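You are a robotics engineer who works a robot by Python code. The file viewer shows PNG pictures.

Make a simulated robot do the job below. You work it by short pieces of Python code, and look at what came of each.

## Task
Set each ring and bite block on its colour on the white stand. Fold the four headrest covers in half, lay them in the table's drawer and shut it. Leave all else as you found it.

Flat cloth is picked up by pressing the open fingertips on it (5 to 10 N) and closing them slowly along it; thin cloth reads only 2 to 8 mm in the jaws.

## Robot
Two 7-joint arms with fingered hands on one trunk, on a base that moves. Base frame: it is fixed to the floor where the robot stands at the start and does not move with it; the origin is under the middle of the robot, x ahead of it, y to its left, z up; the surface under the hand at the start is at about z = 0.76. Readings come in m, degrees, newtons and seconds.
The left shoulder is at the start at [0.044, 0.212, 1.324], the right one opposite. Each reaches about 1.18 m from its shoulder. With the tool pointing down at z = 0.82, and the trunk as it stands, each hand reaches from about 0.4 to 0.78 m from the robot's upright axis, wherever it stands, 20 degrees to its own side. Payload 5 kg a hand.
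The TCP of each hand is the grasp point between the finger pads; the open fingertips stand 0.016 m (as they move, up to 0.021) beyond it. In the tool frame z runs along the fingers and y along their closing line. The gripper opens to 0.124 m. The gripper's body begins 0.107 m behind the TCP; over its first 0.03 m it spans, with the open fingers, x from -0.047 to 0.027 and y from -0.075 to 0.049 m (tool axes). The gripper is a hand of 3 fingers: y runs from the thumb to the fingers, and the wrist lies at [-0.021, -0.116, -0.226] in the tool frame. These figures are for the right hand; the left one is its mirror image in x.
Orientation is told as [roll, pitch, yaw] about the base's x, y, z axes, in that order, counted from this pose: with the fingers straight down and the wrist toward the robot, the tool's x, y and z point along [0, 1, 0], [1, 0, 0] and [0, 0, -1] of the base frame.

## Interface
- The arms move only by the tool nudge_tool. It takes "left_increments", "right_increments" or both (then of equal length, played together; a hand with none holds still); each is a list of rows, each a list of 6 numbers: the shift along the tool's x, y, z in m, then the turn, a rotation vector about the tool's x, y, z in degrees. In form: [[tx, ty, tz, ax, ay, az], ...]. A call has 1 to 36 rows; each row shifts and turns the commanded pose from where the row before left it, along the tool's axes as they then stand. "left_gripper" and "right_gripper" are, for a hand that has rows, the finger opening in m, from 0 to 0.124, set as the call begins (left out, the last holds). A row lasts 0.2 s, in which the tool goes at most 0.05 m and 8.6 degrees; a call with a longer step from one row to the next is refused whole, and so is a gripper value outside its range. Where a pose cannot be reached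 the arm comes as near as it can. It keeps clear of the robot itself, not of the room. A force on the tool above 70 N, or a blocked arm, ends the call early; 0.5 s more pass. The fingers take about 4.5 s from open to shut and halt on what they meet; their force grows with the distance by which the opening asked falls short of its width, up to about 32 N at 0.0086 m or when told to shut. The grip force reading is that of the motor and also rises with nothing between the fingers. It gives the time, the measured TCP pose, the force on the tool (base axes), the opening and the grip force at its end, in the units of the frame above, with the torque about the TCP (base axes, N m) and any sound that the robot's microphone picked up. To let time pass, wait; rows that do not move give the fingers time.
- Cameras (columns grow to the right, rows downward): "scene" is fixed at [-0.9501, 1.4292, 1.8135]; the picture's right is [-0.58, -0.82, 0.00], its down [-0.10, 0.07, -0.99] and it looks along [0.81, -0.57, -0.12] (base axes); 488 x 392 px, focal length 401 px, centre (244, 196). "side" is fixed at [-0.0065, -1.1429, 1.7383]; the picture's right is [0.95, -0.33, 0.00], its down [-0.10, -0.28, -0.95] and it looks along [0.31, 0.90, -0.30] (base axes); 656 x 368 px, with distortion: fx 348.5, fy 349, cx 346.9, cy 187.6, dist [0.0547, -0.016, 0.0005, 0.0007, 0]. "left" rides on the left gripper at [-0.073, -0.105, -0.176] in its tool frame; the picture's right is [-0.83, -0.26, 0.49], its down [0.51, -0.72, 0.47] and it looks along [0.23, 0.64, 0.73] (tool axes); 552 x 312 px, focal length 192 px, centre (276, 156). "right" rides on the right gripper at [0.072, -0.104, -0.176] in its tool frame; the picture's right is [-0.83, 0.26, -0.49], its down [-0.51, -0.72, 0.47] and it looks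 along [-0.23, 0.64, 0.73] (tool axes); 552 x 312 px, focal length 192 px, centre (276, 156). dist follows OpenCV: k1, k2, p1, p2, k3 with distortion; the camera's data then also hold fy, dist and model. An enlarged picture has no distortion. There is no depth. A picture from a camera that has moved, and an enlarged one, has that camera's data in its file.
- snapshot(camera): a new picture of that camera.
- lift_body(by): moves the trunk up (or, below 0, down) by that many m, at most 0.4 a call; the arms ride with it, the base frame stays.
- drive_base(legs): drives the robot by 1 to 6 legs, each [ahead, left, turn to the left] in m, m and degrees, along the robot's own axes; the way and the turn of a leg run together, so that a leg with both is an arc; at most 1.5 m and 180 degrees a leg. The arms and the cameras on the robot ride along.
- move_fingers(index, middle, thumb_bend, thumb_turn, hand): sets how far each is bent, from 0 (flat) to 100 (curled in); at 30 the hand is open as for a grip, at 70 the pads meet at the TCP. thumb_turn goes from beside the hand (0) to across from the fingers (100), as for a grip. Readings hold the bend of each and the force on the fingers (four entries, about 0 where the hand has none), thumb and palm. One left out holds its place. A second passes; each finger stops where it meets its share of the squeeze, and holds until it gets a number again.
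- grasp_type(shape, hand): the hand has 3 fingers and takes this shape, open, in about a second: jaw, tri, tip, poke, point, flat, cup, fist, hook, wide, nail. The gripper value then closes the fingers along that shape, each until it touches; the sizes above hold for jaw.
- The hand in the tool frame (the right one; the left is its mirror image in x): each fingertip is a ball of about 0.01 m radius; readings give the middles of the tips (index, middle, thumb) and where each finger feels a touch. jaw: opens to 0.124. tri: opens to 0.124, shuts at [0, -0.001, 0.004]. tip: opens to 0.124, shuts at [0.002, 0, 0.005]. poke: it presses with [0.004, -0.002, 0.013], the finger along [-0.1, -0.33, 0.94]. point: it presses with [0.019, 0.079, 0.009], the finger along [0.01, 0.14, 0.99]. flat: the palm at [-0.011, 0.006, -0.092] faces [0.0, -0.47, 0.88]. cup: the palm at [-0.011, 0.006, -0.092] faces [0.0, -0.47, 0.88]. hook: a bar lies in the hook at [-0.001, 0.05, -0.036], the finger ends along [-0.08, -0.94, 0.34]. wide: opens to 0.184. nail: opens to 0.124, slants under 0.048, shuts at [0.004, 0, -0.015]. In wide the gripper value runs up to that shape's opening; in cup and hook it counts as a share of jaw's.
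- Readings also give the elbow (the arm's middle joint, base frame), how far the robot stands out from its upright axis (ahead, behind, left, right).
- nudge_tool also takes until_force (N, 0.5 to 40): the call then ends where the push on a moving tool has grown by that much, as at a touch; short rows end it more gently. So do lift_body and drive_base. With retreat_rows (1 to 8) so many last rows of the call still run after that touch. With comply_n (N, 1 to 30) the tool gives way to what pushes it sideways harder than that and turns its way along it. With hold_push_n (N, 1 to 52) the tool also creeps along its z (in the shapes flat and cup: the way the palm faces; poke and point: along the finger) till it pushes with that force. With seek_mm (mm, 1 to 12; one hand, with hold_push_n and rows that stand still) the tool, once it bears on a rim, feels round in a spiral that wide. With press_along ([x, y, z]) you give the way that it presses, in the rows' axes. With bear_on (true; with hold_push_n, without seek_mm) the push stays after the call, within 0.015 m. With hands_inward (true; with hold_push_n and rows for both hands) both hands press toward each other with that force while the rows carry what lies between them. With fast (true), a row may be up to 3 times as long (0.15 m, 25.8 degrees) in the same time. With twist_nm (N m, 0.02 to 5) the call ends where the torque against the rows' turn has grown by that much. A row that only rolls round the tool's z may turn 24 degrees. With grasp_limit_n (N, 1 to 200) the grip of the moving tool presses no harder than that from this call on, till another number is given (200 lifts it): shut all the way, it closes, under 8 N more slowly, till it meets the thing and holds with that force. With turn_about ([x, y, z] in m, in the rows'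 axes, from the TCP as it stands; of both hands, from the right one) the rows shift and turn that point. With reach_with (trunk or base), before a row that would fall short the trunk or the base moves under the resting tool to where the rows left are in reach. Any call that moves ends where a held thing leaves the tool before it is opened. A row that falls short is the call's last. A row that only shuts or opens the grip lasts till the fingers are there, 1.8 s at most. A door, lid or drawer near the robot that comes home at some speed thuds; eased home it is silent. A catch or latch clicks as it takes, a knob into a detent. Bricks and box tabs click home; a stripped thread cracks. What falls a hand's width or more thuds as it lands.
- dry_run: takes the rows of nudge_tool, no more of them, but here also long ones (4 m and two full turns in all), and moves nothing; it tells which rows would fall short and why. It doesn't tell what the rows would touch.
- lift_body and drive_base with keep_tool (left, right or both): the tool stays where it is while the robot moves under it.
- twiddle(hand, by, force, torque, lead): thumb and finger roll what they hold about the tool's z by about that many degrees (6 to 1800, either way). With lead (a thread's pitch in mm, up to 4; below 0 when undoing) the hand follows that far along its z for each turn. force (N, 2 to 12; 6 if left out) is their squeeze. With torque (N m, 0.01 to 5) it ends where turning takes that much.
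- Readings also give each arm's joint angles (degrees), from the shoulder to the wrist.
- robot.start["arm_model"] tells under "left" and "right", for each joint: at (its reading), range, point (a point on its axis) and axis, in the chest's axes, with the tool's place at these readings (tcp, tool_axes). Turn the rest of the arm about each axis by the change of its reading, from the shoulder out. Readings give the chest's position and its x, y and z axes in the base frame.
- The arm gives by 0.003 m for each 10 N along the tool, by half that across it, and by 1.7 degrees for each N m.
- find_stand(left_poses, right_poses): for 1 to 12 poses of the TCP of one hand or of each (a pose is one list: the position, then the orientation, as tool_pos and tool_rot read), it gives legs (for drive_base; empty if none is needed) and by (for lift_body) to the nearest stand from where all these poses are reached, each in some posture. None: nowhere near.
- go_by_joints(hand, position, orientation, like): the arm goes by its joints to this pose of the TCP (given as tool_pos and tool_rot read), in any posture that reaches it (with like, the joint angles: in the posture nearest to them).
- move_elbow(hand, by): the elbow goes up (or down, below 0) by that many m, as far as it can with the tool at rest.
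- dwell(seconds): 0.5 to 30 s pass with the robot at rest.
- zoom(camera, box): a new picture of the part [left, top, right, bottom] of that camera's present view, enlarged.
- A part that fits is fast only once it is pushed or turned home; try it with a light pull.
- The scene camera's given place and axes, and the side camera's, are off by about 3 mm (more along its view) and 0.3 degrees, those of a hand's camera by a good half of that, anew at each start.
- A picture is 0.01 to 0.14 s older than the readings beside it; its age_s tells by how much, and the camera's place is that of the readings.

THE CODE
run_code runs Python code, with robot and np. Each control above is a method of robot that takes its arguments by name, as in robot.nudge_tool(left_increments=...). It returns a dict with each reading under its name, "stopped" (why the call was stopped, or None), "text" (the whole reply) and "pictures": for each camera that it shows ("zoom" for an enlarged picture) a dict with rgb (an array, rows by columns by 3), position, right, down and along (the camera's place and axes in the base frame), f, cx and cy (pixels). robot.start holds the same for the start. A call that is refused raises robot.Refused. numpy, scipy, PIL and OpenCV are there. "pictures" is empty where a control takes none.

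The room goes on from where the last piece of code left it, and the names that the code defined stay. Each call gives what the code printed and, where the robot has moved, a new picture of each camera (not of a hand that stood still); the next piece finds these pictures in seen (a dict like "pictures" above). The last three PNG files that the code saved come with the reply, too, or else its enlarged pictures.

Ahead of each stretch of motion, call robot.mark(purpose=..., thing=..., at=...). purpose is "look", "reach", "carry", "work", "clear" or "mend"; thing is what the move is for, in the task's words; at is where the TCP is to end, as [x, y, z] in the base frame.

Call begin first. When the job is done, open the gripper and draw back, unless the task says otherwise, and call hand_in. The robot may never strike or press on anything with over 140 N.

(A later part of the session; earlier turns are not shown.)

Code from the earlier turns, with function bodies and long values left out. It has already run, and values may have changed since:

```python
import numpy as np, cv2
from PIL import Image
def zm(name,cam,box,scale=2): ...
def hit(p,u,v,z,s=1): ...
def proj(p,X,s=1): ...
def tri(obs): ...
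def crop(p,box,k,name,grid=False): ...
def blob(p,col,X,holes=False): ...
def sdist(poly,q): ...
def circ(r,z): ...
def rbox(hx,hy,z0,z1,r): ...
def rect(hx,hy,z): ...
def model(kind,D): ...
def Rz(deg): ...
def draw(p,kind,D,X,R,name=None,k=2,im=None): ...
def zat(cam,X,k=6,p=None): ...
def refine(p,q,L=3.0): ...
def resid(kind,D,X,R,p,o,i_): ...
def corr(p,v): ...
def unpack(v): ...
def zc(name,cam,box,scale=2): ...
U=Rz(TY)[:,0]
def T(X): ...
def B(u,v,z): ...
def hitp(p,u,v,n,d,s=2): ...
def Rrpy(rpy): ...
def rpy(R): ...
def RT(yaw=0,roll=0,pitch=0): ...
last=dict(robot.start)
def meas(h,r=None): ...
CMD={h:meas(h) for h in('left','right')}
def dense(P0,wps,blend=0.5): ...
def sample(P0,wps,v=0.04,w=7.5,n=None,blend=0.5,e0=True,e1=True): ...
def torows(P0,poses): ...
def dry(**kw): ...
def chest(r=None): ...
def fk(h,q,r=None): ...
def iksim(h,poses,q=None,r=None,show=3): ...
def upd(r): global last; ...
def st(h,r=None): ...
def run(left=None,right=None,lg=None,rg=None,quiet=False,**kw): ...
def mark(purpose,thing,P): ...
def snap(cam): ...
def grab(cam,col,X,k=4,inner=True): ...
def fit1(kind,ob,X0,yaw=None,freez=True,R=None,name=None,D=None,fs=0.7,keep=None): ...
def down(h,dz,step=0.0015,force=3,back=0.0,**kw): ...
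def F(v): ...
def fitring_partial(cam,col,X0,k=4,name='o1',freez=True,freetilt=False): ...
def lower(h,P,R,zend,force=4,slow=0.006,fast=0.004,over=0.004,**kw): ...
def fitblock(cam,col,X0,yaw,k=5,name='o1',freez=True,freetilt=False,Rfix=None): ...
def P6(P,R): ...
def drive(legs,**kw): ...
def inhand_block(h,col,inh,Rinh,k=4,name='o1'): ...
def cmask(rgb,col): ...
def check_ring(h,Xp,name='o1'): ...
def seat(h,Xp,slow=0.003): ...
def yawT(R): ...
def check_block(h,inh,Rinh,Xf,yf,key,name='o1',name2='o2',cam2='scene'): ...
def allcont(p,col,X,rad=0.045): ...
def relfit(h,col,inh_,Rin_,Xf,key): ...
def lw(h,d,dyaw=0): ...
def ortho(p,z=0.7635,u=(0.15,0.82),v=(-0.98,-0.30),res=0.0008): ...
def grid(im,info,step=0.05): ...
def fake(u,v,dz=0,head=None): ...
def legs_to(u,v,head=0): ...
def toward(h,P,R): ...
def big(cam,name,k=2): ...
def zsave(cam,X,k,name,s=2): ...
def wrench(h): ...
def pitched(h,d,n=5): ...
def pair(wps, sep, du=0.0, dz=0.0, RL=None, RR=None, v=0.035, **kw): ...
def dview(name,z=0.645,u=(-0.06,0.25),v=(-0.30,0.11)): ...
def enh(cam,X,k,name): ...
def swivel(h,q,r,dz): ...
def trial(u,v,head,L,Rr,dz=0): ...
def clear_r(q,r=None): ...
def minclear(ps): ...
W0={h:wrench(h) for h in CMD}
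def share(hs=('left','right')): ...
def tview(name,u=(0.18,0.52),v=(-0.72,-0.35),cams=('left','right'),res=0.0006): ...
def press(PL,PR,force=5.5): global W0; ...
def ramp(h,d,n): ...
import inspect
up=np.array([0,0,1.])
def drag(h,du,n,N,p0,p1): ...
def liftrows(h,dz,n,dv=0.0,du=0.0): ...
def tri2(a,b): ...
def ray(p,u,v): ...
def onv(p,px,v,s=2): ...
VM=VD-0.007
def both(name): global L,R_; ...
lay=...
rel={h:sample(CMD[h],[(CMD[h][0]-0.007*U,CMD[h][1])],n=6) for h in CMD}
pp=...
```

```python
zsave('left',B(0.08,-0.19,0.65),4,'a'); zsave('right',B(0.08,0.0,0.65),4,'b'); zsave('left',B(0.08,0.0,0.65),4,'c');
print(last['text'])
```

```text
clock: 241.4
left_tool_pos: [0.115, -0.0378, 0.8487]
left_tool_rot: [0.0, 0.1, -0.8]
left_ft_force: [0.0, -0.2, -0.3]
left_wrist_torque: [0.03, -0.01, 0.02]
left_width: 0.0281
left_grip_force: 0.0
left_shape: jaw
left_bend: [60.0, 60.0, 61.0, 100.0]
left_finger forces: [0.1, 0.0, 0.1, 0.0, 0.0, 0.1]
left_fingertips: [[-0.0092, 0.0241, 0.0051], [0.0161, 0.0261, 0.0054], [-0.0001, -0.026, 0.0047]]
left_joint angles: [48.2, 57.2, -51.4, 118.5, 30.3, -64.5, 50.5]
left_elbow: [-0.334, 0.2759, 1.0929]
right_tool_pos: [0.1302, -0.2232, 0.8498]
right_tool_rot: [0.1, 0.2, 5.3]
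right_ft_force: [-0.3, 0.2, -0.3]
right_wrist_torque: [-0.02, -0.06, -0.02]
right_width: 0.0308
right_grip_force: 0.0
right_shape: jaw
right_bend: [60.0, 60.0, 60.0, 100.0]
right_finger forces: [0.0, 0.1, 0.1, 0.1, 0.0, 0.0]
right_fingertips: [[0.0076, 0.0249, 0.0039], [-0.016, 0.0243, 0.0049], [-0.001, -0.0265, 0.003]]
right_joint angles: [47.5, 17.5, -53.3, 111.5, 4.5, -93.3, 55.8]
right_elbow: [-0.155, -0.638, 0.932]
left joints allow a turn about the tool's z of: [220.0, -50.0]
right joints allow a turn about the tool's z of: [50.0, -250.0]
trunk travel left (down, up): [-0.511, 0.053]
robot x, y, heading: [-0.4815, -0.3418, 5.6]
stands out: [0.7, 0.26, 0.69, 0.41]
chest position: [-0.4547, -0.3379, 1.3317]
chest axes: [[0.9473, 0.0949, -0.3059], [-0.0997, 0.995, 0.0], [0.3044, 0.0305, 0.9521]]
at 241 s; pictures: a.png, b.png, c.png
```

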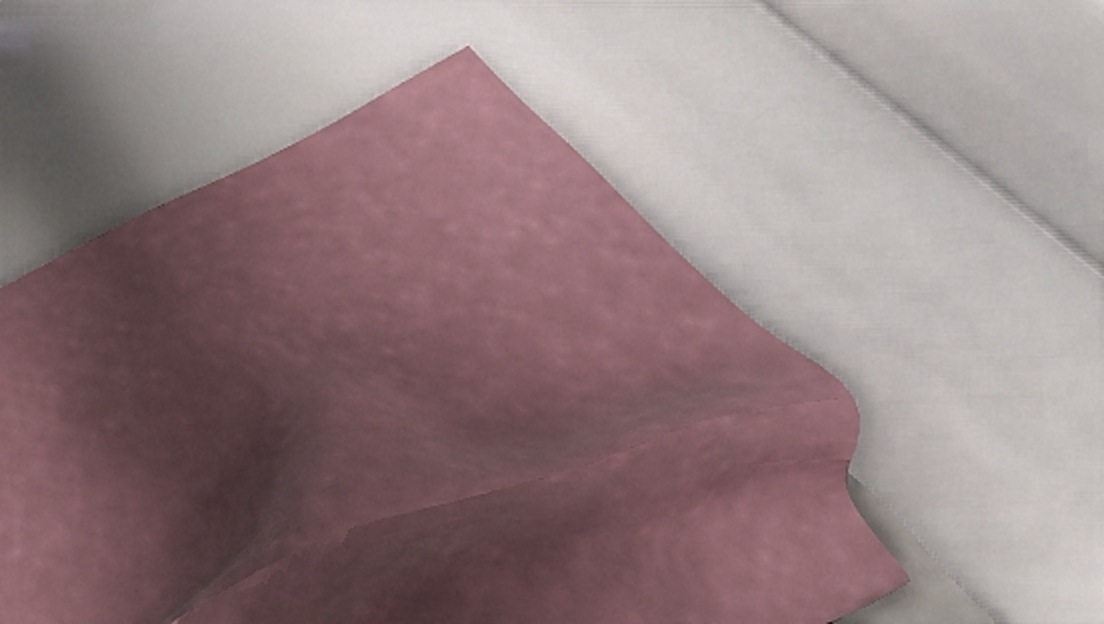

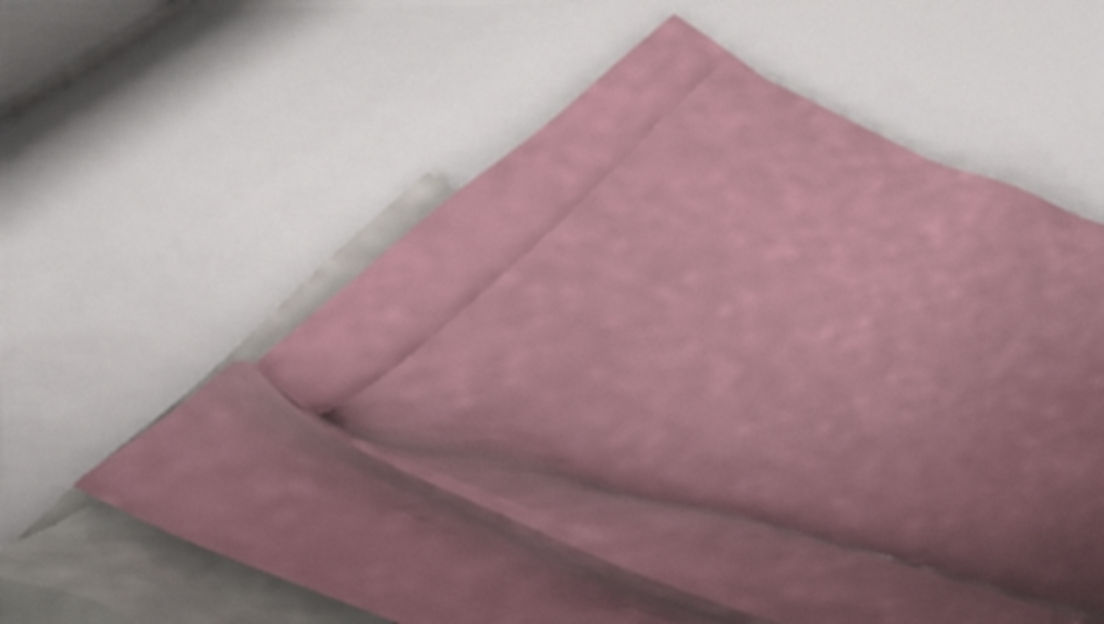

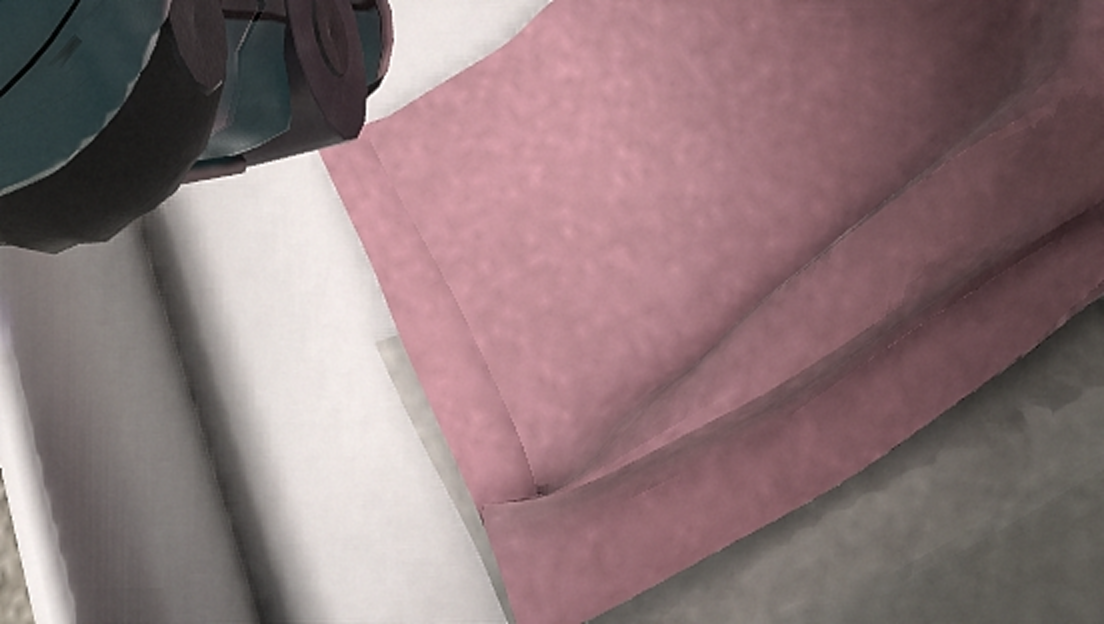

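```python
p=robot.start['pictures']['side']; im=cv2.resize(p['rgb'],None,fx=3,fy=3,interpolation=cv2.INTER_CUBIC)
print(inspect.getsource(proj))
print(robot.start['stands out'],robot.start['robot x, y, heading'],robot.start['chest position'])
for z in (0.62,0.74):
    for x in np.arange(-0.3,0.41,0.1):
        q=proj(p,np.array([x,0,z])); cv2.circle(im,(int(q[0]*3),int(q[1]*3)),4,(255,0,0) if abs(x)>0.01 else (0,255,0),-1)
Image.fromarray(im[:, :1400]).save('a.png')
p=robot.start['pictures']['scene']; Image.fromarray(cv2.resize(p['rgb'],None,fx=2,fy=2,interpolation=cv2.INTER_CUBIC)).save('b.png')
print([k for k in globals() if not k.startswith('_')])
```

```text
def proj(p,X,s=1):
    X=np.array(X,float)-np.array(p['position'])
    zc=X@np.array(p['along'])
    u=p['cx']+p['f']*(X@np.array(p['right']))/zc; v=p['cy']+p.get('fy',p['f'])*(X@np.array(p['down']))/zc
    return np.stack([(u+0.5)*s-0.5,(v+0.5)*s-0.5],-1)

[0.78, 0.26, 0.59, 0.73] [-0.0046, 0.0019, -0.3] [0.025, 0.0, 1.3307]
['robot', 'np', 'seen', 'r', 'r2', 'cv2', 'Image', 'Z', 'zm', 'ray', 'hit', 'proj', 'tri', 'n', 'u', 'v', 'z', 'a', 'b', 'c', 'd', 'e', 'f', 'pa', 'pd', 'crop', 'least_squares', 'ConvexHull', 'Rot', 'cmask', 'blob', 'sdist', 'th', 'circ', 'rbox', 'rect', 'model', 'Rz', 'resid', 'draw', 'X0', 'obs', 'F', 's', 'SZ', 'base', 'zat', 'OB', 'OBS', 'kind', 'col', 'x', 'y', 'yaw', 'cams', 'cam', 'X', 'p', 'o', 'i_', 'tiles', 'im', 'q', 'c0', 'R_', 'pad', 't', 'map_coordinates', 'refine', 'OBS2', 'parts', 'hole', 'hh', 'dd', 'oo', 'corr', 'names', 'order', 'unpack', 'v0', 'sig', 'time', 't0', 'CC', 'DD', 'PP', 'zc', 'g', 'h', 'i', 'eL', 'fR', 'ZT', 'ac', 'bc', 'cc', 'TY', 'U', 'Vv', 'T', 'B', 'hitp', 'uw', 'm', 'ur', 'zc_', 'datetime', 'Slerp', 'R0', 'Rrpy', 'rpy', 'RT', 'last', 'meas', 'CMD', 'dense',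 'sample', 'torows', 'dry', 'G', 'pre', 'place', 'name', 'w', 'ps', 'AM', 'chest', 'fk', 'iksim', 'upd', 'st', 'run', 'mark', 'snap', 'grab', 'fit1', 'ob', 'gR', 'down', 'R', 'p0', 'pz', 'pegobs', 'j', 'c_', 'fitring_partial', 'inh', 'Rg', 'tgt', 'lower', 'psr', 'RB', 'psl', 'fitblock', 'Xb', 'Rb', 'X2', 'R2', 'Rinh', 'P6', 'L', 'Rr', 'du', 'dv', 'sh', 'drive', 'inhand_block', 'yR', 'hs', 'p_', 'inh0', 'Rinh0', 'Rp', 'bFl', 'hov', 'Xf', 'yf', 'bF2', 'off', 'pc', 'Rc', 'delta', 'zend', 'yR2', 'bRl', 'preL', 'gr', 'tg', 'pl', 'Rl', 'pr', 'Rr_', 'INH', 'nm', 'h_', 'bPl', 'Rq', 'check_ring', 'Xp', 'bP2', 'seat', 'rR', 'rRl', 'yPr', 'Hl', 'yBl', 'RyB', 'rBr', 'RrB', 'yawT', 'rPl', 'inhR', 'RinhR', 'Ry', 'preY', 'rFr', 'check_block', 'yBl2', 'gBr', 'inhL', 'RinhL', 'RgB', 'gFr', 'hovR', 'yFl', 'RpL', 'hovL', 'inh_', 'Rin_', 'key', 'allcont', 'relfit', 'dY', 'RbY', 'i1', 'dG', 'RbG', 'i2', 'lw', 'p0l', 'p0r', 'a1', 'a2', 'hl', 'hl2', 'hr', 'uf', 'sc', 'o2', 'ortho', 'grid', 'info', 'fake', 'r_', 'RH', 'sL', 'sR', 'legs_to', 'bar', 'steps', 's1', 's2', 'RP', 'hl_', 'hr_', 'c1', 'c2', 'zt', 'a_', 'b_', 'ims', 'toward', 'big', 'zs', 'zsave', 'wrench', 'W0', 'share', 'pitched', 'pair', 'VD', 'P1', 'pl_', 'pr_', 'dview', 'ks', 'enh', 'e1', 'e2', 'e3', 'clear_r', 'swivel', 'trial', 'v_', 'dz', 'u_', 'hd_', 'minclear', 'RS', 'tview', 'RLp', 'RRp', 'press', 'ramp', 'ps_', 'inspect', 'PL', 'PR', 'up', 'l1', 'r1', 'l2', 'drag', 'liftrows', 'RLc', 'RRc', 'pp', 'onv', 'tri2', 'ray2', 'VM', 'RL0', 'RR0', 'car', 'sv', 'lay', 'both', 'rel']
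at 241 s; pictures: a.png, b.png
```

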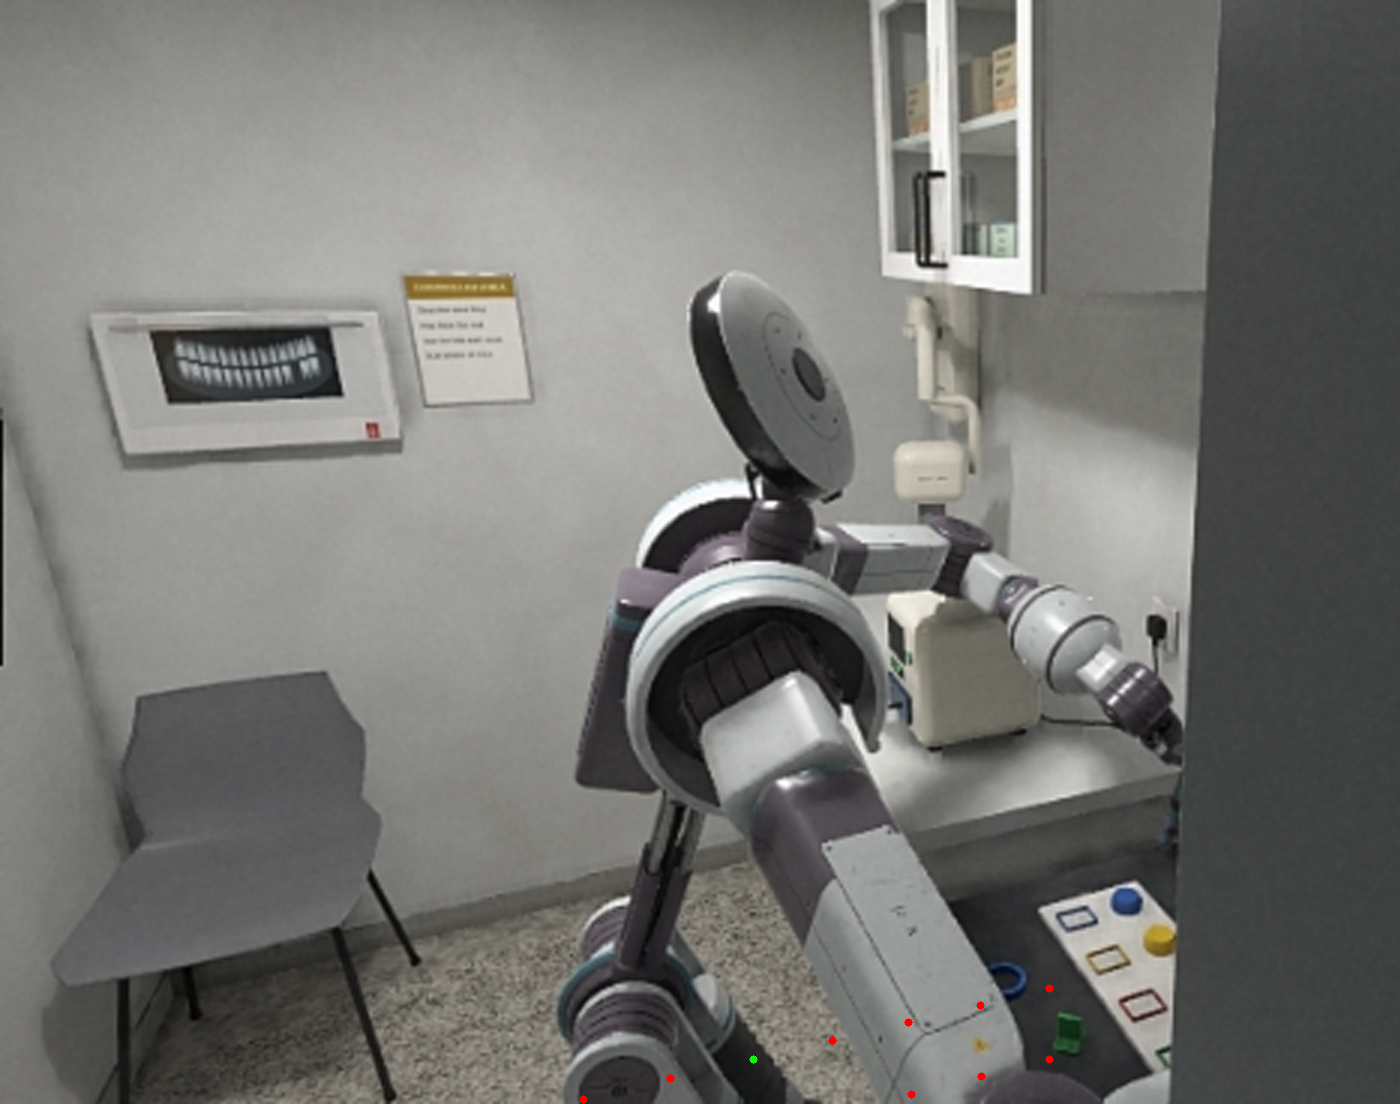

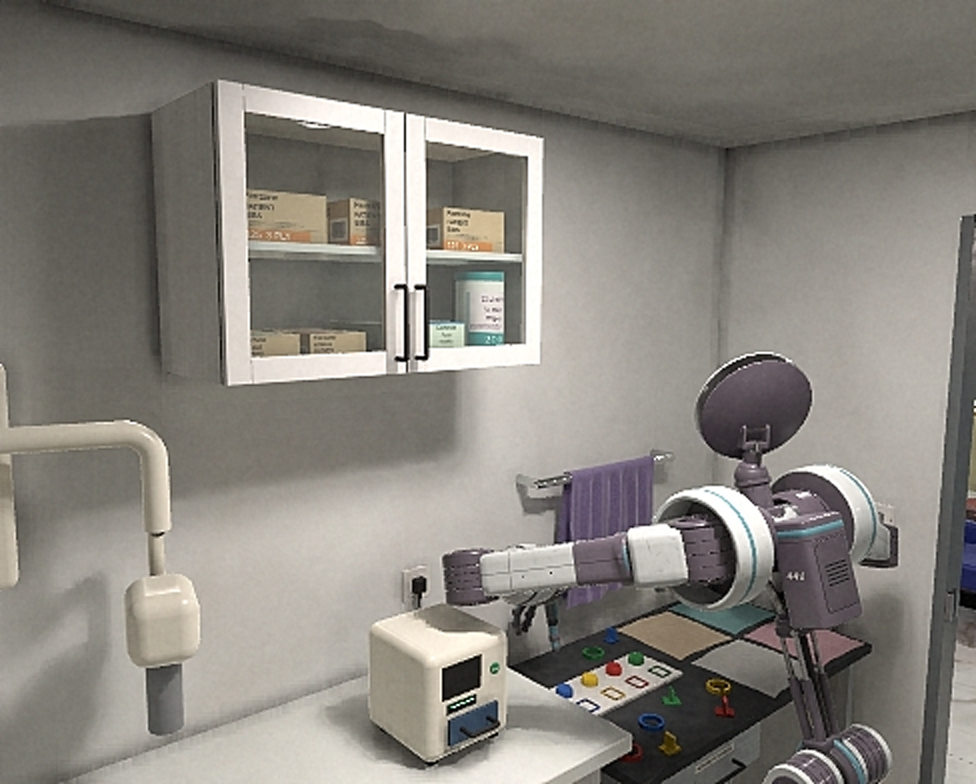

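```python
bx=T(np.array(last['robot x, y, heading'][:2]+[0])); print(bx)
SE=np.array([-0.27,-0.43,0]); shift=SE-bx; print(shift)
RLt,RRt=RT(-7),RT(-2)
A_=pair([(0.22,-0.24,0.86),(0.575-shift[0],-0.506-shift[1],0.85)],0.194,du=0.012,RL=RLt,RR=RRt,v=0.04)
sv=dict(CMD); CMD.update({h:A_[h][-1] for h in A_})
B_=pair([(0.636-shift[0],-0.506-shift[1],0.80),(0.636-shift[0],-0.506-shift[1],0.772)],0.194,du=0.012,RL=RLt,RR=RRt,v=0.03)
CMD.update(sv)
print(dry(left=A_['left']+B_['left'],right=A_['right']+B_['right'])['text'])
for h in ('left','right'):
    q=np.array(last[h+'_joint angles'],float)
    for k,P in enumerate(A_[h]+B_[h]):
        q=iksim(h,[P],q=q,show=0)
        if k in(len(A_[h])-1,len(A_[h]+B_[h])-1): print(h,q.round(0),(T(fk(h,q)[2][3])+shift).round(2))
```

```text
[-0.5105 -0.2968  0.    ]
[ 0.2405 -0.1332  0.    ]
every row is in reach
left fingertips at the last pose, as now bent (base frame): [[0.449, -0.249, 0.767], [0.451, -0.224, 0.767], [0.4, -0.238, 0.768]]
right fingertips at the last pose, as now bent (base frame): [[0.455, -0.423, 0.768], [0.455, -0.447, 0.767], [0.405, -0.434, 0.769]]
left [ 68.  20. -58.  79.  27. -68.  42.] [ 0.14 -0.08  1.05]
left [ 70.  13. -59.  58.  27. -55.  36.] [ 0.16 -0.14  1.05]
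right [ 57.  29. -41.  87.  23. -72.  38.] [ 0.08 -0.85  1.01]
right [ 61.  22. -43.  67.  22. -60.  33.] [ 0.11 -0.79  1.01]
at 241 s; pictures: scene, side
```

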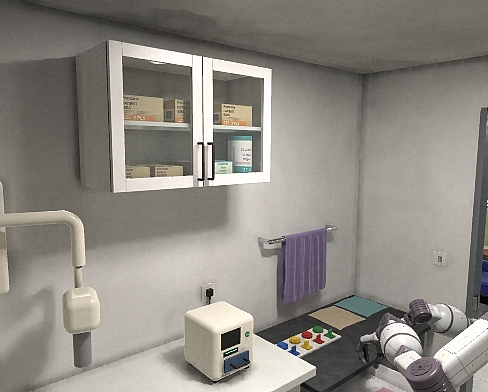

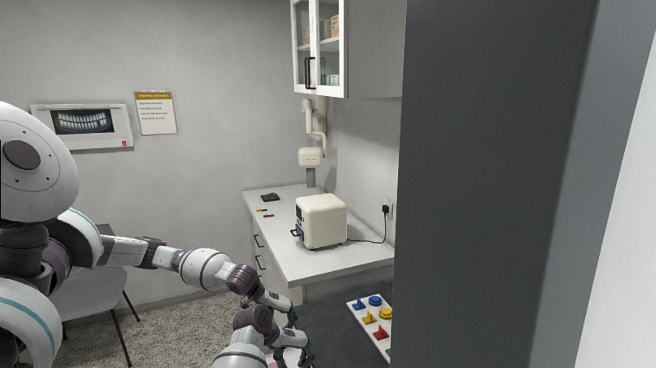

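```python
def plan_tan(SE):
    shift=SE-bx
    A_=pair([(0.22,-0.26,0.86),(0.58-shift[0],-0.506-shift[1],0.845)],0.194,du=0.012,RL=RLt,RR=RRt,v=0.04)
    sv=dict(CMD); CMD.update({h:A_[h][-1] for h in A_})
    B_=pair([(0.636-shift[0],-0.506-shift[1],0.80),(0.636-shift[0],-0.506-shift[1],0.772)],0.194,du=0.012,RL=RLt,RR=RRt,v=0.03)
    CMD.update(sv)
    print(dry(left=A_['left']+B_['left'],right=A_['right']+B_['right'])['text'].split('\n')[0])
    for h in ('left','right'):
        q=np.array(last[h+'_joint angles'],float)
        for k,P in enumerate(A_[h]+B_[h]):
            q=iksim(h,[P],q=q,show=0)
            if k in(len(A_[h])-1,len(A_[h]+B_[h])-1): print(h,q.round(0),(T(fk(h,q)[2][3])+shift).round(2))
    return A_
for v_ in(-0.38,-0.34): A_=plan_tan(np.array([-0.275,v_,0]))
```

```text
every row is in reach
left [ 70.  15. -59.  74.  25. -68.  43.] [ 0.15 -0.07  1.05]
left [ 71.   8. -60.  54.  26. -54.  38.] [ 0.16 -0.13  1.06]
right [ 57.  31. -39.  84.  26. -68.  34.] [ 0.06 -0.82  1.02]
right [ 61.  25. -41.  66.  26. -57.  30.] [ 0.1  -0.77  1.02]
every row is in reach
left [ 71.  11. -60.  72.  23. -68.  45.] [ 0.16 -0.06  1.05]
left [ 72.   4. -60.  50.  24. -54.  39.] [ 0.17 -0.12  1.06]
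right [ 57.  34. -38.  84.  29. -67.  32.] [ 0.05 -0.8   1.03]
right [ 60.  27. -40.  65.  28. -56.  27.] [ 0.09 -0.75  1.02]
at 241 s; pictures: scene, side
```

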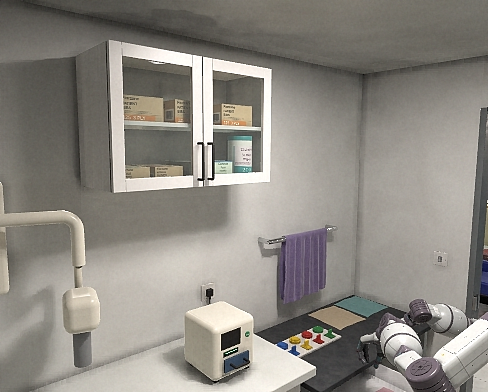

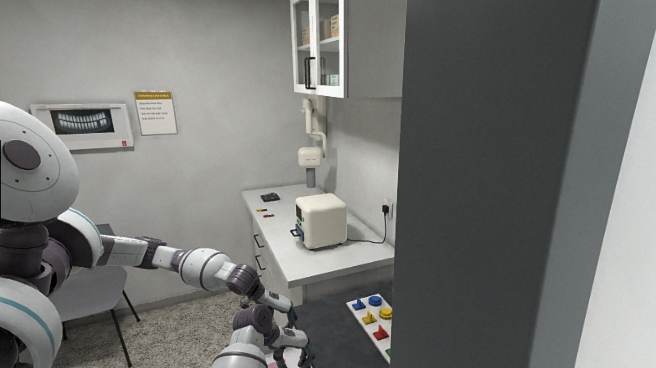

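```python
SE=np.array([-0.28,-0.345,0]); A_=plan_tan(SE)
mark('reach','tan headrest cover',B(0.642,-0.41,0.776))
r=run(**A_,lg=0.068,rg=0.068,grasp_limit_n=200)
print('elbow after the drive',(T(np.array(last['right_elbow']))+SE-bx).round(3))
if T(np.array(last['right_elbow']))[1]+SE[1]-bx[1]>-0.84:
    r=drive(legs_to(SE[0],SE[1],0))
    tview('a',u=(0.46,0.80),v=(-0.70,-0.32)); zsave('scene',B(0.62,-0.48,0.83),4,'c')
```

```text
every row is in reach
left [ 71.  11. -60.  71.  24. -67.  44.] [ 0.15 -0.07  1.05]
left [ 73.   4. -60.  49.  25. -54.  39.] [ 0.17 -0.13  1.06]
right [ 57.  33. -38.  83.  29. -67.  32.] [ 0.05 -0.8   1.03]
right [ 61.  27. -40.  64.  28. -56.  26.] [ 0.09 -0.75  1.02]
left T [ 0.356  -0.3618  0.8452] rpy [-0.1  0.1 -7. ] w 0.065 grip 0.1 F [-0.2, 0.2, 0.3] ff [0.0, 0.0, 0.0, 0.0, 0.0, 0.1] elb [-0.08 -0.02  1.05] q [70.8, 10.9, -59.5, 70.7, 23.7, -67.5, 44.1]
   err [ 0.0005 -0.001   0.0002]
right T [ 0.3433 -0.556   0.8445] rpy [ 0.2  0.1 -1.6] w 0.065 grip 0.1 F [0.1, -0.1, 0.1] ff [0.0, 0.0, 0.0, 0.0, 0.0, 0.0] elb [-0.18 -0.75  1.03] q [57.6, 33.9, -38.6, 82.8, 29.7, -66.3, 31.4]
   err [-0.0002 -0.0013 -0.0005]
t 244.3 stopped None ["left joints allow a turn about the tool's z of: [90.0, -90.0]", "right joints allow a turn about the tool's z of: [60.0, -110.0]"]
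elbow after the drive [ 0.054 -0.801  1.028]
left T [ 0.5876 -0.4156  0.8454] rpy [-0.2 -0.1 -7.4] w 0.065 grip 0.0 F [0.1, -0.2, 0.4] ff [0.0, 0.0, 0.0, 0.0, 0.0, 0.0] elb [ 0.16 -0.07  1.05] q [70.7, 10.9, -59.5, 70.8, 23.6, -67.4, 44.2]
right T [ 0.5733 -0.6094  0.8454] rpy [ 0.2  0.  -2.1] w 0.065 grip 0.0 F [-0.2, -0.1, -0.1] ff [0.0, 0.0, 0.1, 0.1, 0.0, 0.1] elb [ 0.05 -0.8   1.03] q [57.6, 33.8, -38.6, 82.7, 29.5, -66.3, 31.5]
None [-0.2438, -0.3701, 5.5] [0.95, 0.26, 0.36, 0.56] 246.7
at 247 s; pictures: scene, right, left, side, a.png, c.png
```

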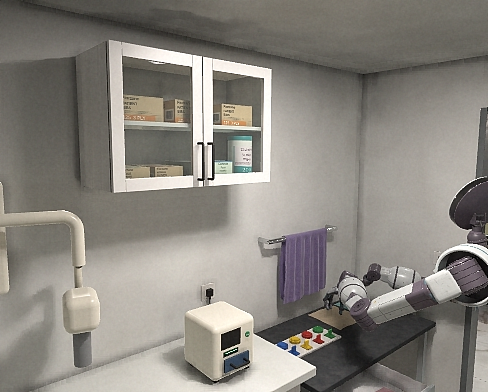

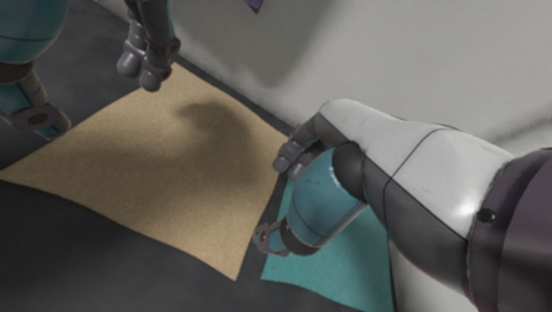

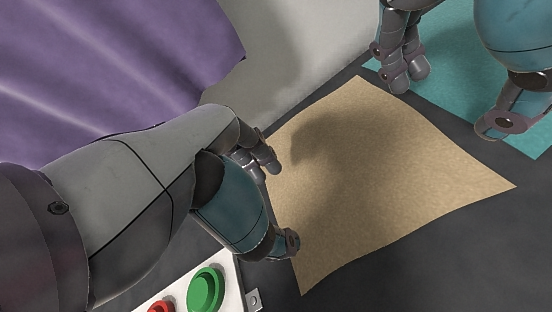

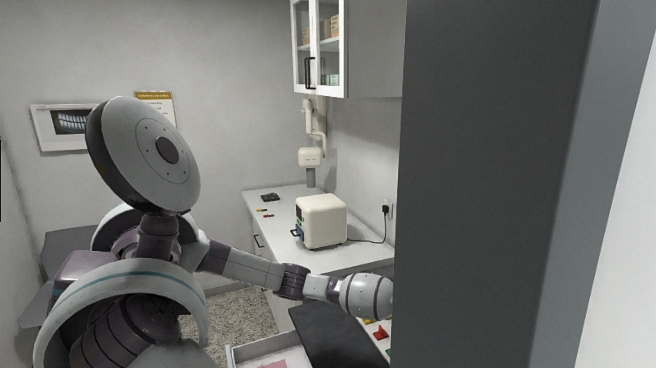

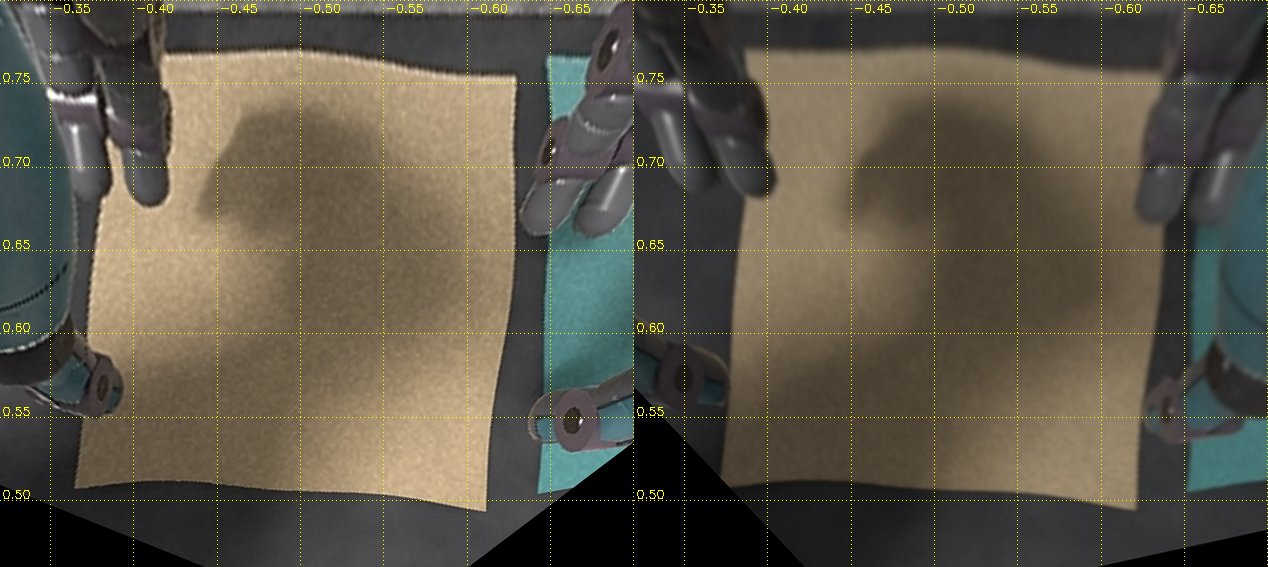

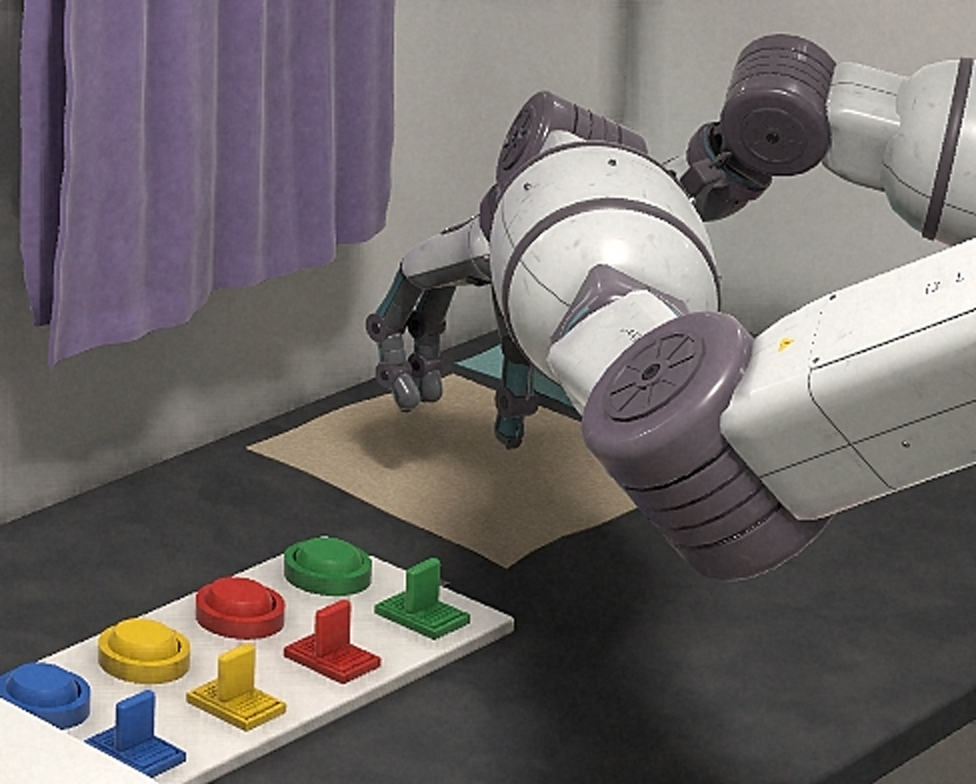

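```python
RLp,RRp=RT(-6.5,0,-0.3),RT(-2,0,0.1)
PL,PR=B(0.645,-0.411,0.7795),B(0.632,-0.603,0.7805)
def approach(PL,PR,via,force=6,v=0.025):
    global W0
    l=sample(CMD['left'],[(PL+via,RLp),(PL+0.008*up,RLp),(PL,RLp)],v=v); r_=sample(CMD['right'],[(PR+via,RRp),(PR+0.008*up,RRp),(PR,RRp)],n=len(l))
    r=run(left=l,right=r_)
    W0={h:wrench(h) for h in CMD}; print({h:W0[h][0] for h in W0})
    r=run(left=[CMD['left']]*4,right=[CMD['right']]*4,hold_push_n=force)
    return share()
s=approach(PL,PR,B(-0.02,0,0.022))
zsave('scene',B(0.64,-0.42,0.80),8,'c');
```

```text
left T [ 0.6458 -0.4104  0.7799] rpy [ 0.  -0.4 -6.7] w 0.065 grip 0.0 F [-0.5, -0.1, -0.2] ff [0.1, 0.0, 0.0, 0.1, 0.1, 0.0] elb [ 0.17 -0.13  1.06] q [72.4, 4.1, -58.9, 50.3, 23.5, -54.7, 39.1]
   err [0.0008 0.0006 0.0004]
right T [ 0.6328 -0.603   0.7804] rpy [ 0.2  0.1 -2.1] w 0.065 grip 0.1 F [0.0, -0.1, 0.2] ff [0.0, 0.1, 0.1, 0.1, 0.0, 0.1] elb [ 0.09 -0.74  1.03] q [61.5, 26.3, -40.1, 64.6, 28.4, -56.7, 26.1]
   err [ 0.0008 -0.     -0.0001]
t 248.3 stopped None ["left joints allow a turn about the tool's z of: [50.0, -50.0]", "right joints allow a turn about the tool's z of: [50.0, -70.0]"]
{'left': array([-0.5, -0.1, -0.2]), 'right': array([ 0. , -0.1,  0.2])}
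left T [ 0.6449 -0.4107  0.774 ] rpy [-0.  -0.6 -6.7] w 0.0654 grip 0.0 F [0.8, 0.8, 7.1] ff [0.1, 0.1, 0.0, 0.0, 0.1, 0.0] elb [ 0.17 -0.13  1.06] q [72.1, 3.7, -59.0, 49.2, 23.2, -53.8, 39.1]
   err [-0.0001  0.0003 -0.0055]
right T [ 0.6332 -0.6031  0.7759] rpy [ 0.1 -0.2 -2.2] w 0.0654 grip 0.0 F [0.7, -0.3, 4.8] ff [0.1, 0.0, 0.1, 0.0, 0.0, 0.1] elb [ 0.09 -0.74  1.02] q [61.3, 26.0, -40.1, 63.9, 28.1, -55.8, 26.1]
   err [ 0.0012 -0.0001 -0.0046]
t 249.2 stopped None ["left joints allow a turn about the tool's z of: [50.0, -50.0]", "right joints allow a turn about the tool's z of: [50.0, -70.0]"]
left F [1.4 0.8 7.3] tau [ 0.01  0.21 -0.05] centre of pressure u,v -0.0316 -0.0004 [[-0.0094, 0.0436, 0.0049], [0.0157, 0.043, 0.0053], [-0.0005, -0.0431, 0.0036]]
right F [ 0.7 -0.3  4.6] tau [-0.08 -0.05 -0.02] centre of pressure u,v 0.0094 -0.0155 [[0.008, 0.0431, 0.0032], [-0.0154, 0.0429, 0.0048], [-0.0004, -0.0444, 0.0029]]
at 249 s; pictures: scene, right, left, side, c.png
```

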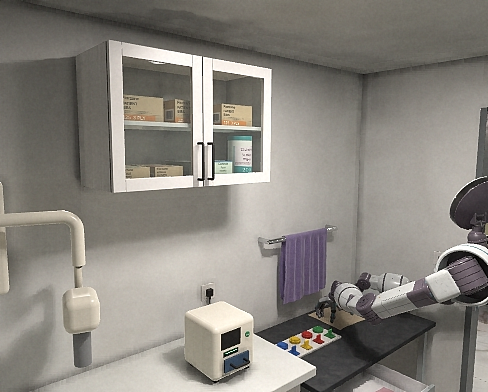

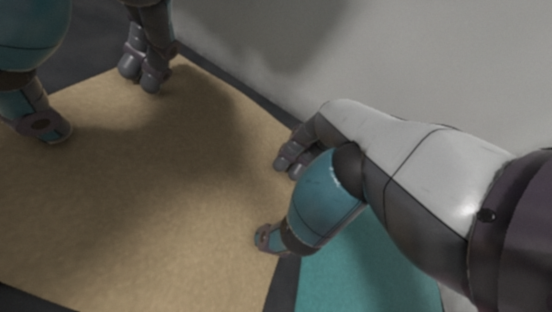

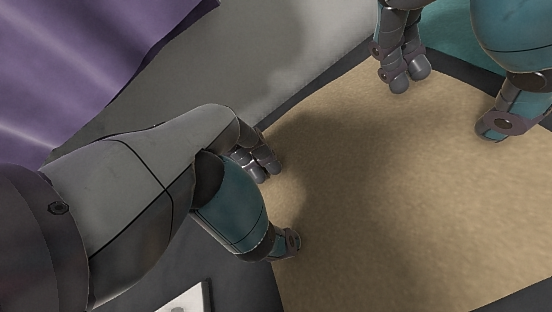

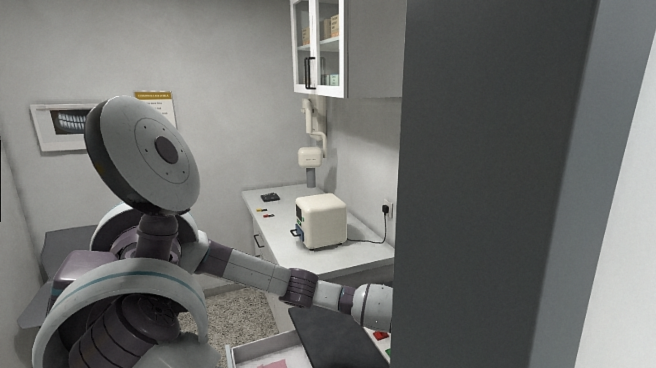

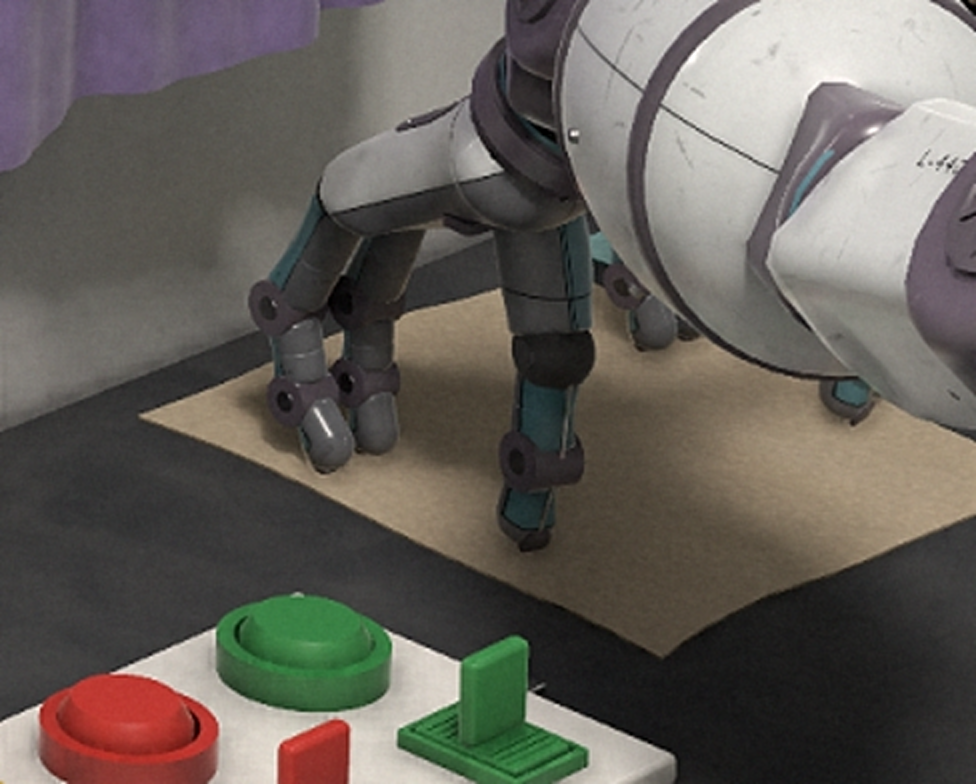

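```python
mark('work','tan headrest cover',CMD['left'][0])
r=run(left=pitched('left',0.45,6),right=pitched('right',0.0,6),lg=0.042,rg=0.042,hold_push_n=5.5)
share()
tview('a',u=(0.46,0.80),v=(-0.70,-0.32)); zsave('scene',B(0.64,-0.42,0.79),9,'c');
```

```text
left T [ 0.6443 -0.4115  0.7739] rpy [-0.1  0.  -6.7] w 0.0384 grip 0.1 F [-3.2, 0.3, 4.6] ff [0.0, 0.1, 0.0, 0.0, 0.0, 0.1] elb [ 0.17 -0.13  1.06] q [72.3, 3.5, -58.7, 49.1, 23.8, -54.2, 38.6]
   err [-0.0007 -0.0007 -0.0001]
right T [ 0.6322 -0.6023  0.7752] rpy [ 0.1 -0.2 -2.1] w 0.0201 grip 7.0 F [1.5, 0.2, 3.0] ff [0.0, 0.0, 0.0, 0.0, 0.0, 0.0] elb [ 0.09 -0.74  1.02] q [61.3, 26.0, -40.1, 64.0, 28.0, -55.9, 26.1]
   err [-0.001   0.0008 -0.0007]
t 250.9 stopped stopped in row 6 (left hand): the held thing left the tool; the commanded pose is now the measured one ["left joints allow a turn about the tool's z of: [50.0, -50.0]", "right joints allow a turn about the tool's z of: [50.0, -70.0]", 'stopped in row 6 (left hand): the held thing left the tool; the commanded pose is now the measured one']
left F [-2.7  0.6  4.8] tau [-0.1   0.01 -0.08] centre of pressure u,v 0.0064 -0.0228 [[-0.0084, 0.03, 0.0054], [0.0166, 0.0295, 0.0053], [0.0006, -0.0326, 0.0043]]
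right F [1.5 0.2 2.8] tau [-0.12 -0.07 -0.02] centre of pressure u,v 0.0167 -0.0426 [[0.0074, 0.0161, 0.0024], [-0.0151, 0.022, 0.0034], [0.0011, -0.0132, 0.0008]]
at 251 s; pictures: scene, right, left, side, a.png, c.png
```

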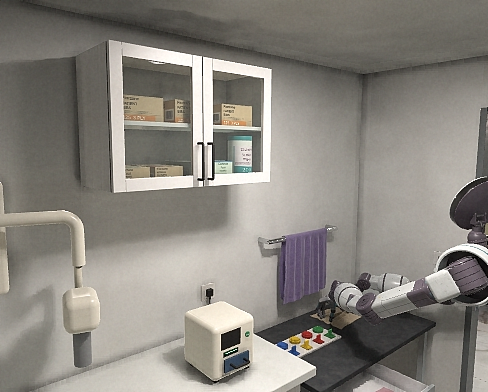

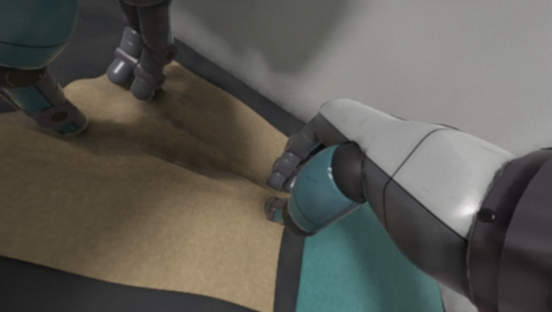

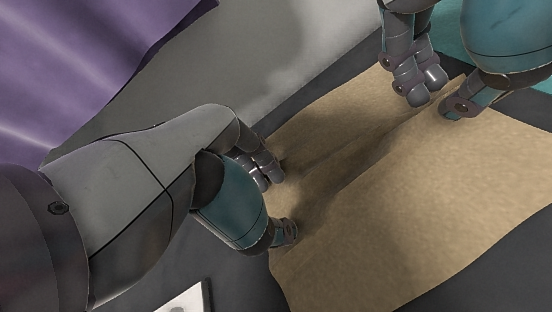

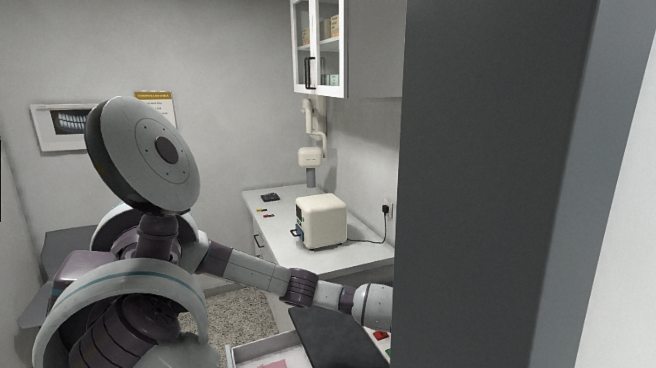

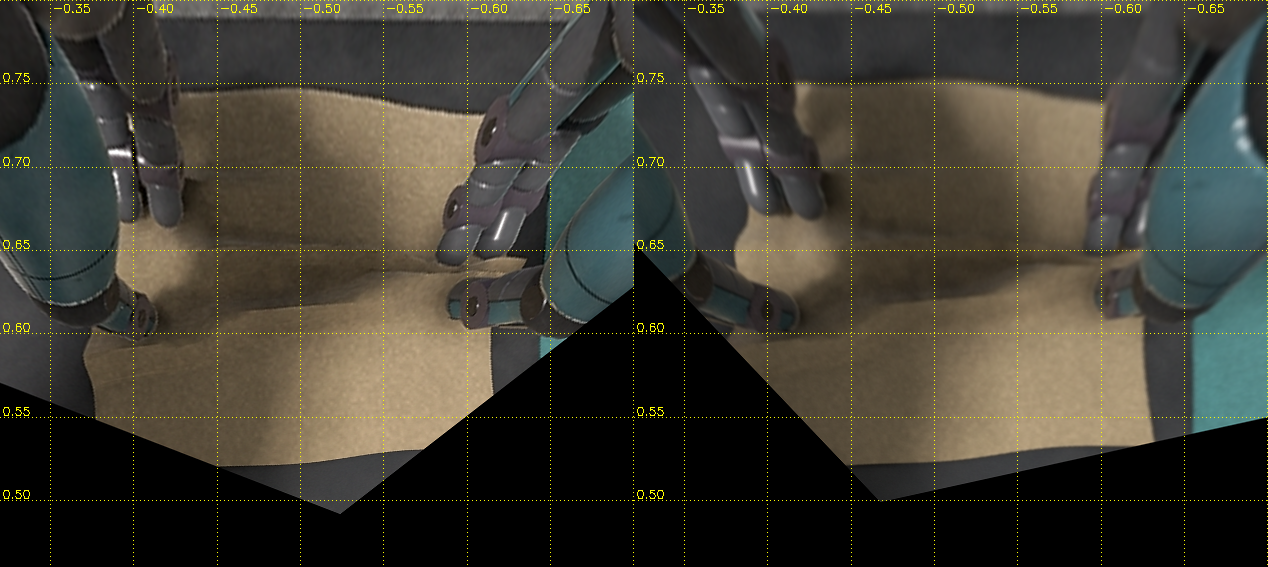

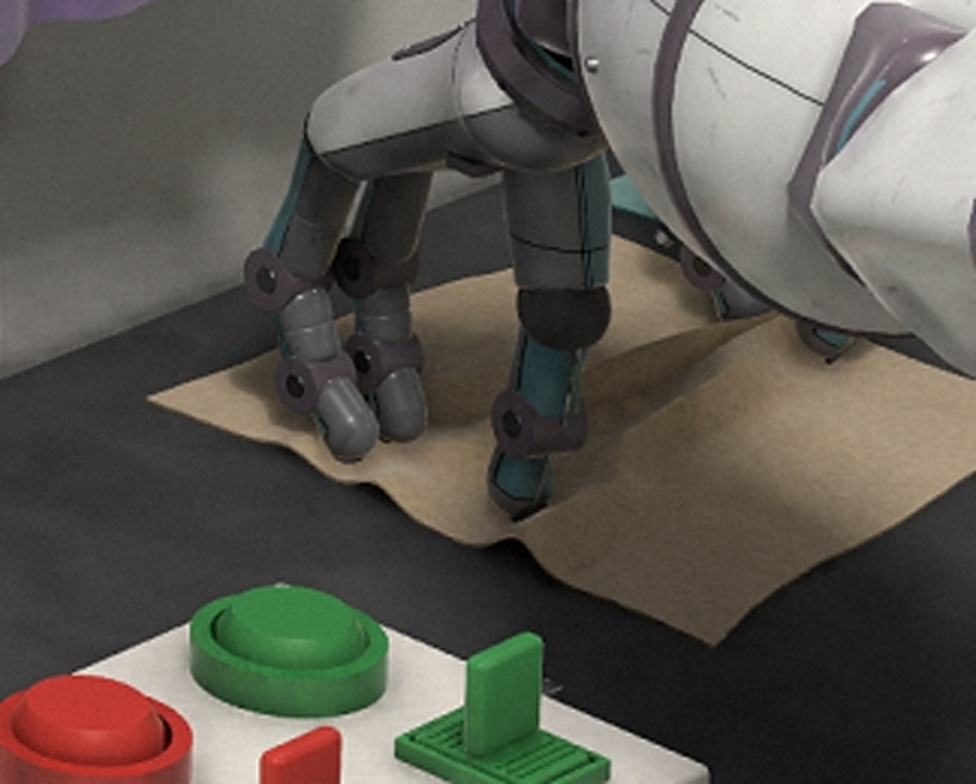

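```python
zsave('left',B(0.635,-0.59,0.775),3.0,'a'); zsave('right',B(0.64,-0.41,0.775),3.0,'b'); print(last['text'])
```

```text
clock: 250.9
left_tool_pos: [0.6789, -0.3514, 0.7739]
left_tool_rot: [-0.1, 0.0, -1.5]
left_ft_force: [-3.2, 0.3, 4.6]
left_mean force: [1.85, 0.33, 5.09]
left_wrist_torque: [-0.08, -0.1, -0.05]
left_width: 0.0384
left_grip_force: 0.1
left_shape: jaw
left_bend: [57.0, 57.0, 57.0, 100.0]
left_finger forces: [0.0, 0.1, 0.0, 0.0, 0.0, 0.1]
left_fingertips: [[-0.0084, 0.03, 0.0054], [0.0166, 0.0295, 0.0053], [0.0006, -0.0326, 0.0043]]
left_joint angles: [72.3, 3.5, -58.7, 49.1, 23.8, -54.2, 38.6]
left_elbow: [0.1798, -0.1159, 1.0611]
right_tool_pos: [0.6842, -0.5425, 0.7752]
right_tool_rot: [0.1, -0.2, 3.1]
right_ft_force: [1.5, 0.2, 3.0]
right_mean force: [0.87, 0.13, 3.72]
right_wrist_torque: [-0.1, -0.08, -0.01]
right_width: 0.0201
right_grip_force: 7.0
right_shape: jaw
right_bend: [68.0, 63.0, 65.0, 100.0]
right_finger forces: [0.0, 0.0, 0.0, 0.0, 0.0, 0.0]
right_fingertips: [[0.0074, 0.0161, 0.0024], [-0.0151, 0.022, 0.0034], [0.0011, -0.0132, 0.0008]]
right_joint angles: [61.3, 26.0, -40.1, 64.0, 28.0, -55.9, 26.1]
right_elbow: [0.158, -0.731, 1.0239]
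left joints allow a turn about the tool's z of: [50.0, -50.0]
right joints allow a turn about the tool's z of: [50.0, -70.0]
trunk travel left (down, up): [-0.51, 0.053]
robot x, y, heading: [-0.2438, -0.3701, 5.5]
stands out: [1.0, 0.26, 0.3, 0.49]
chest position: [-0.2201, -0.3637, 1.3312]
chest axes: [[0.9481, 0.0873, -0.3057], [-0.0917, 0.9958, -0.0002], [0.3044, 0.0282, 0.9521]]
stopped in row 6 (left hand): the held thing left the tool; the commanded pose is now the measured one
at 251 s; pictures: a.png, b.png
```

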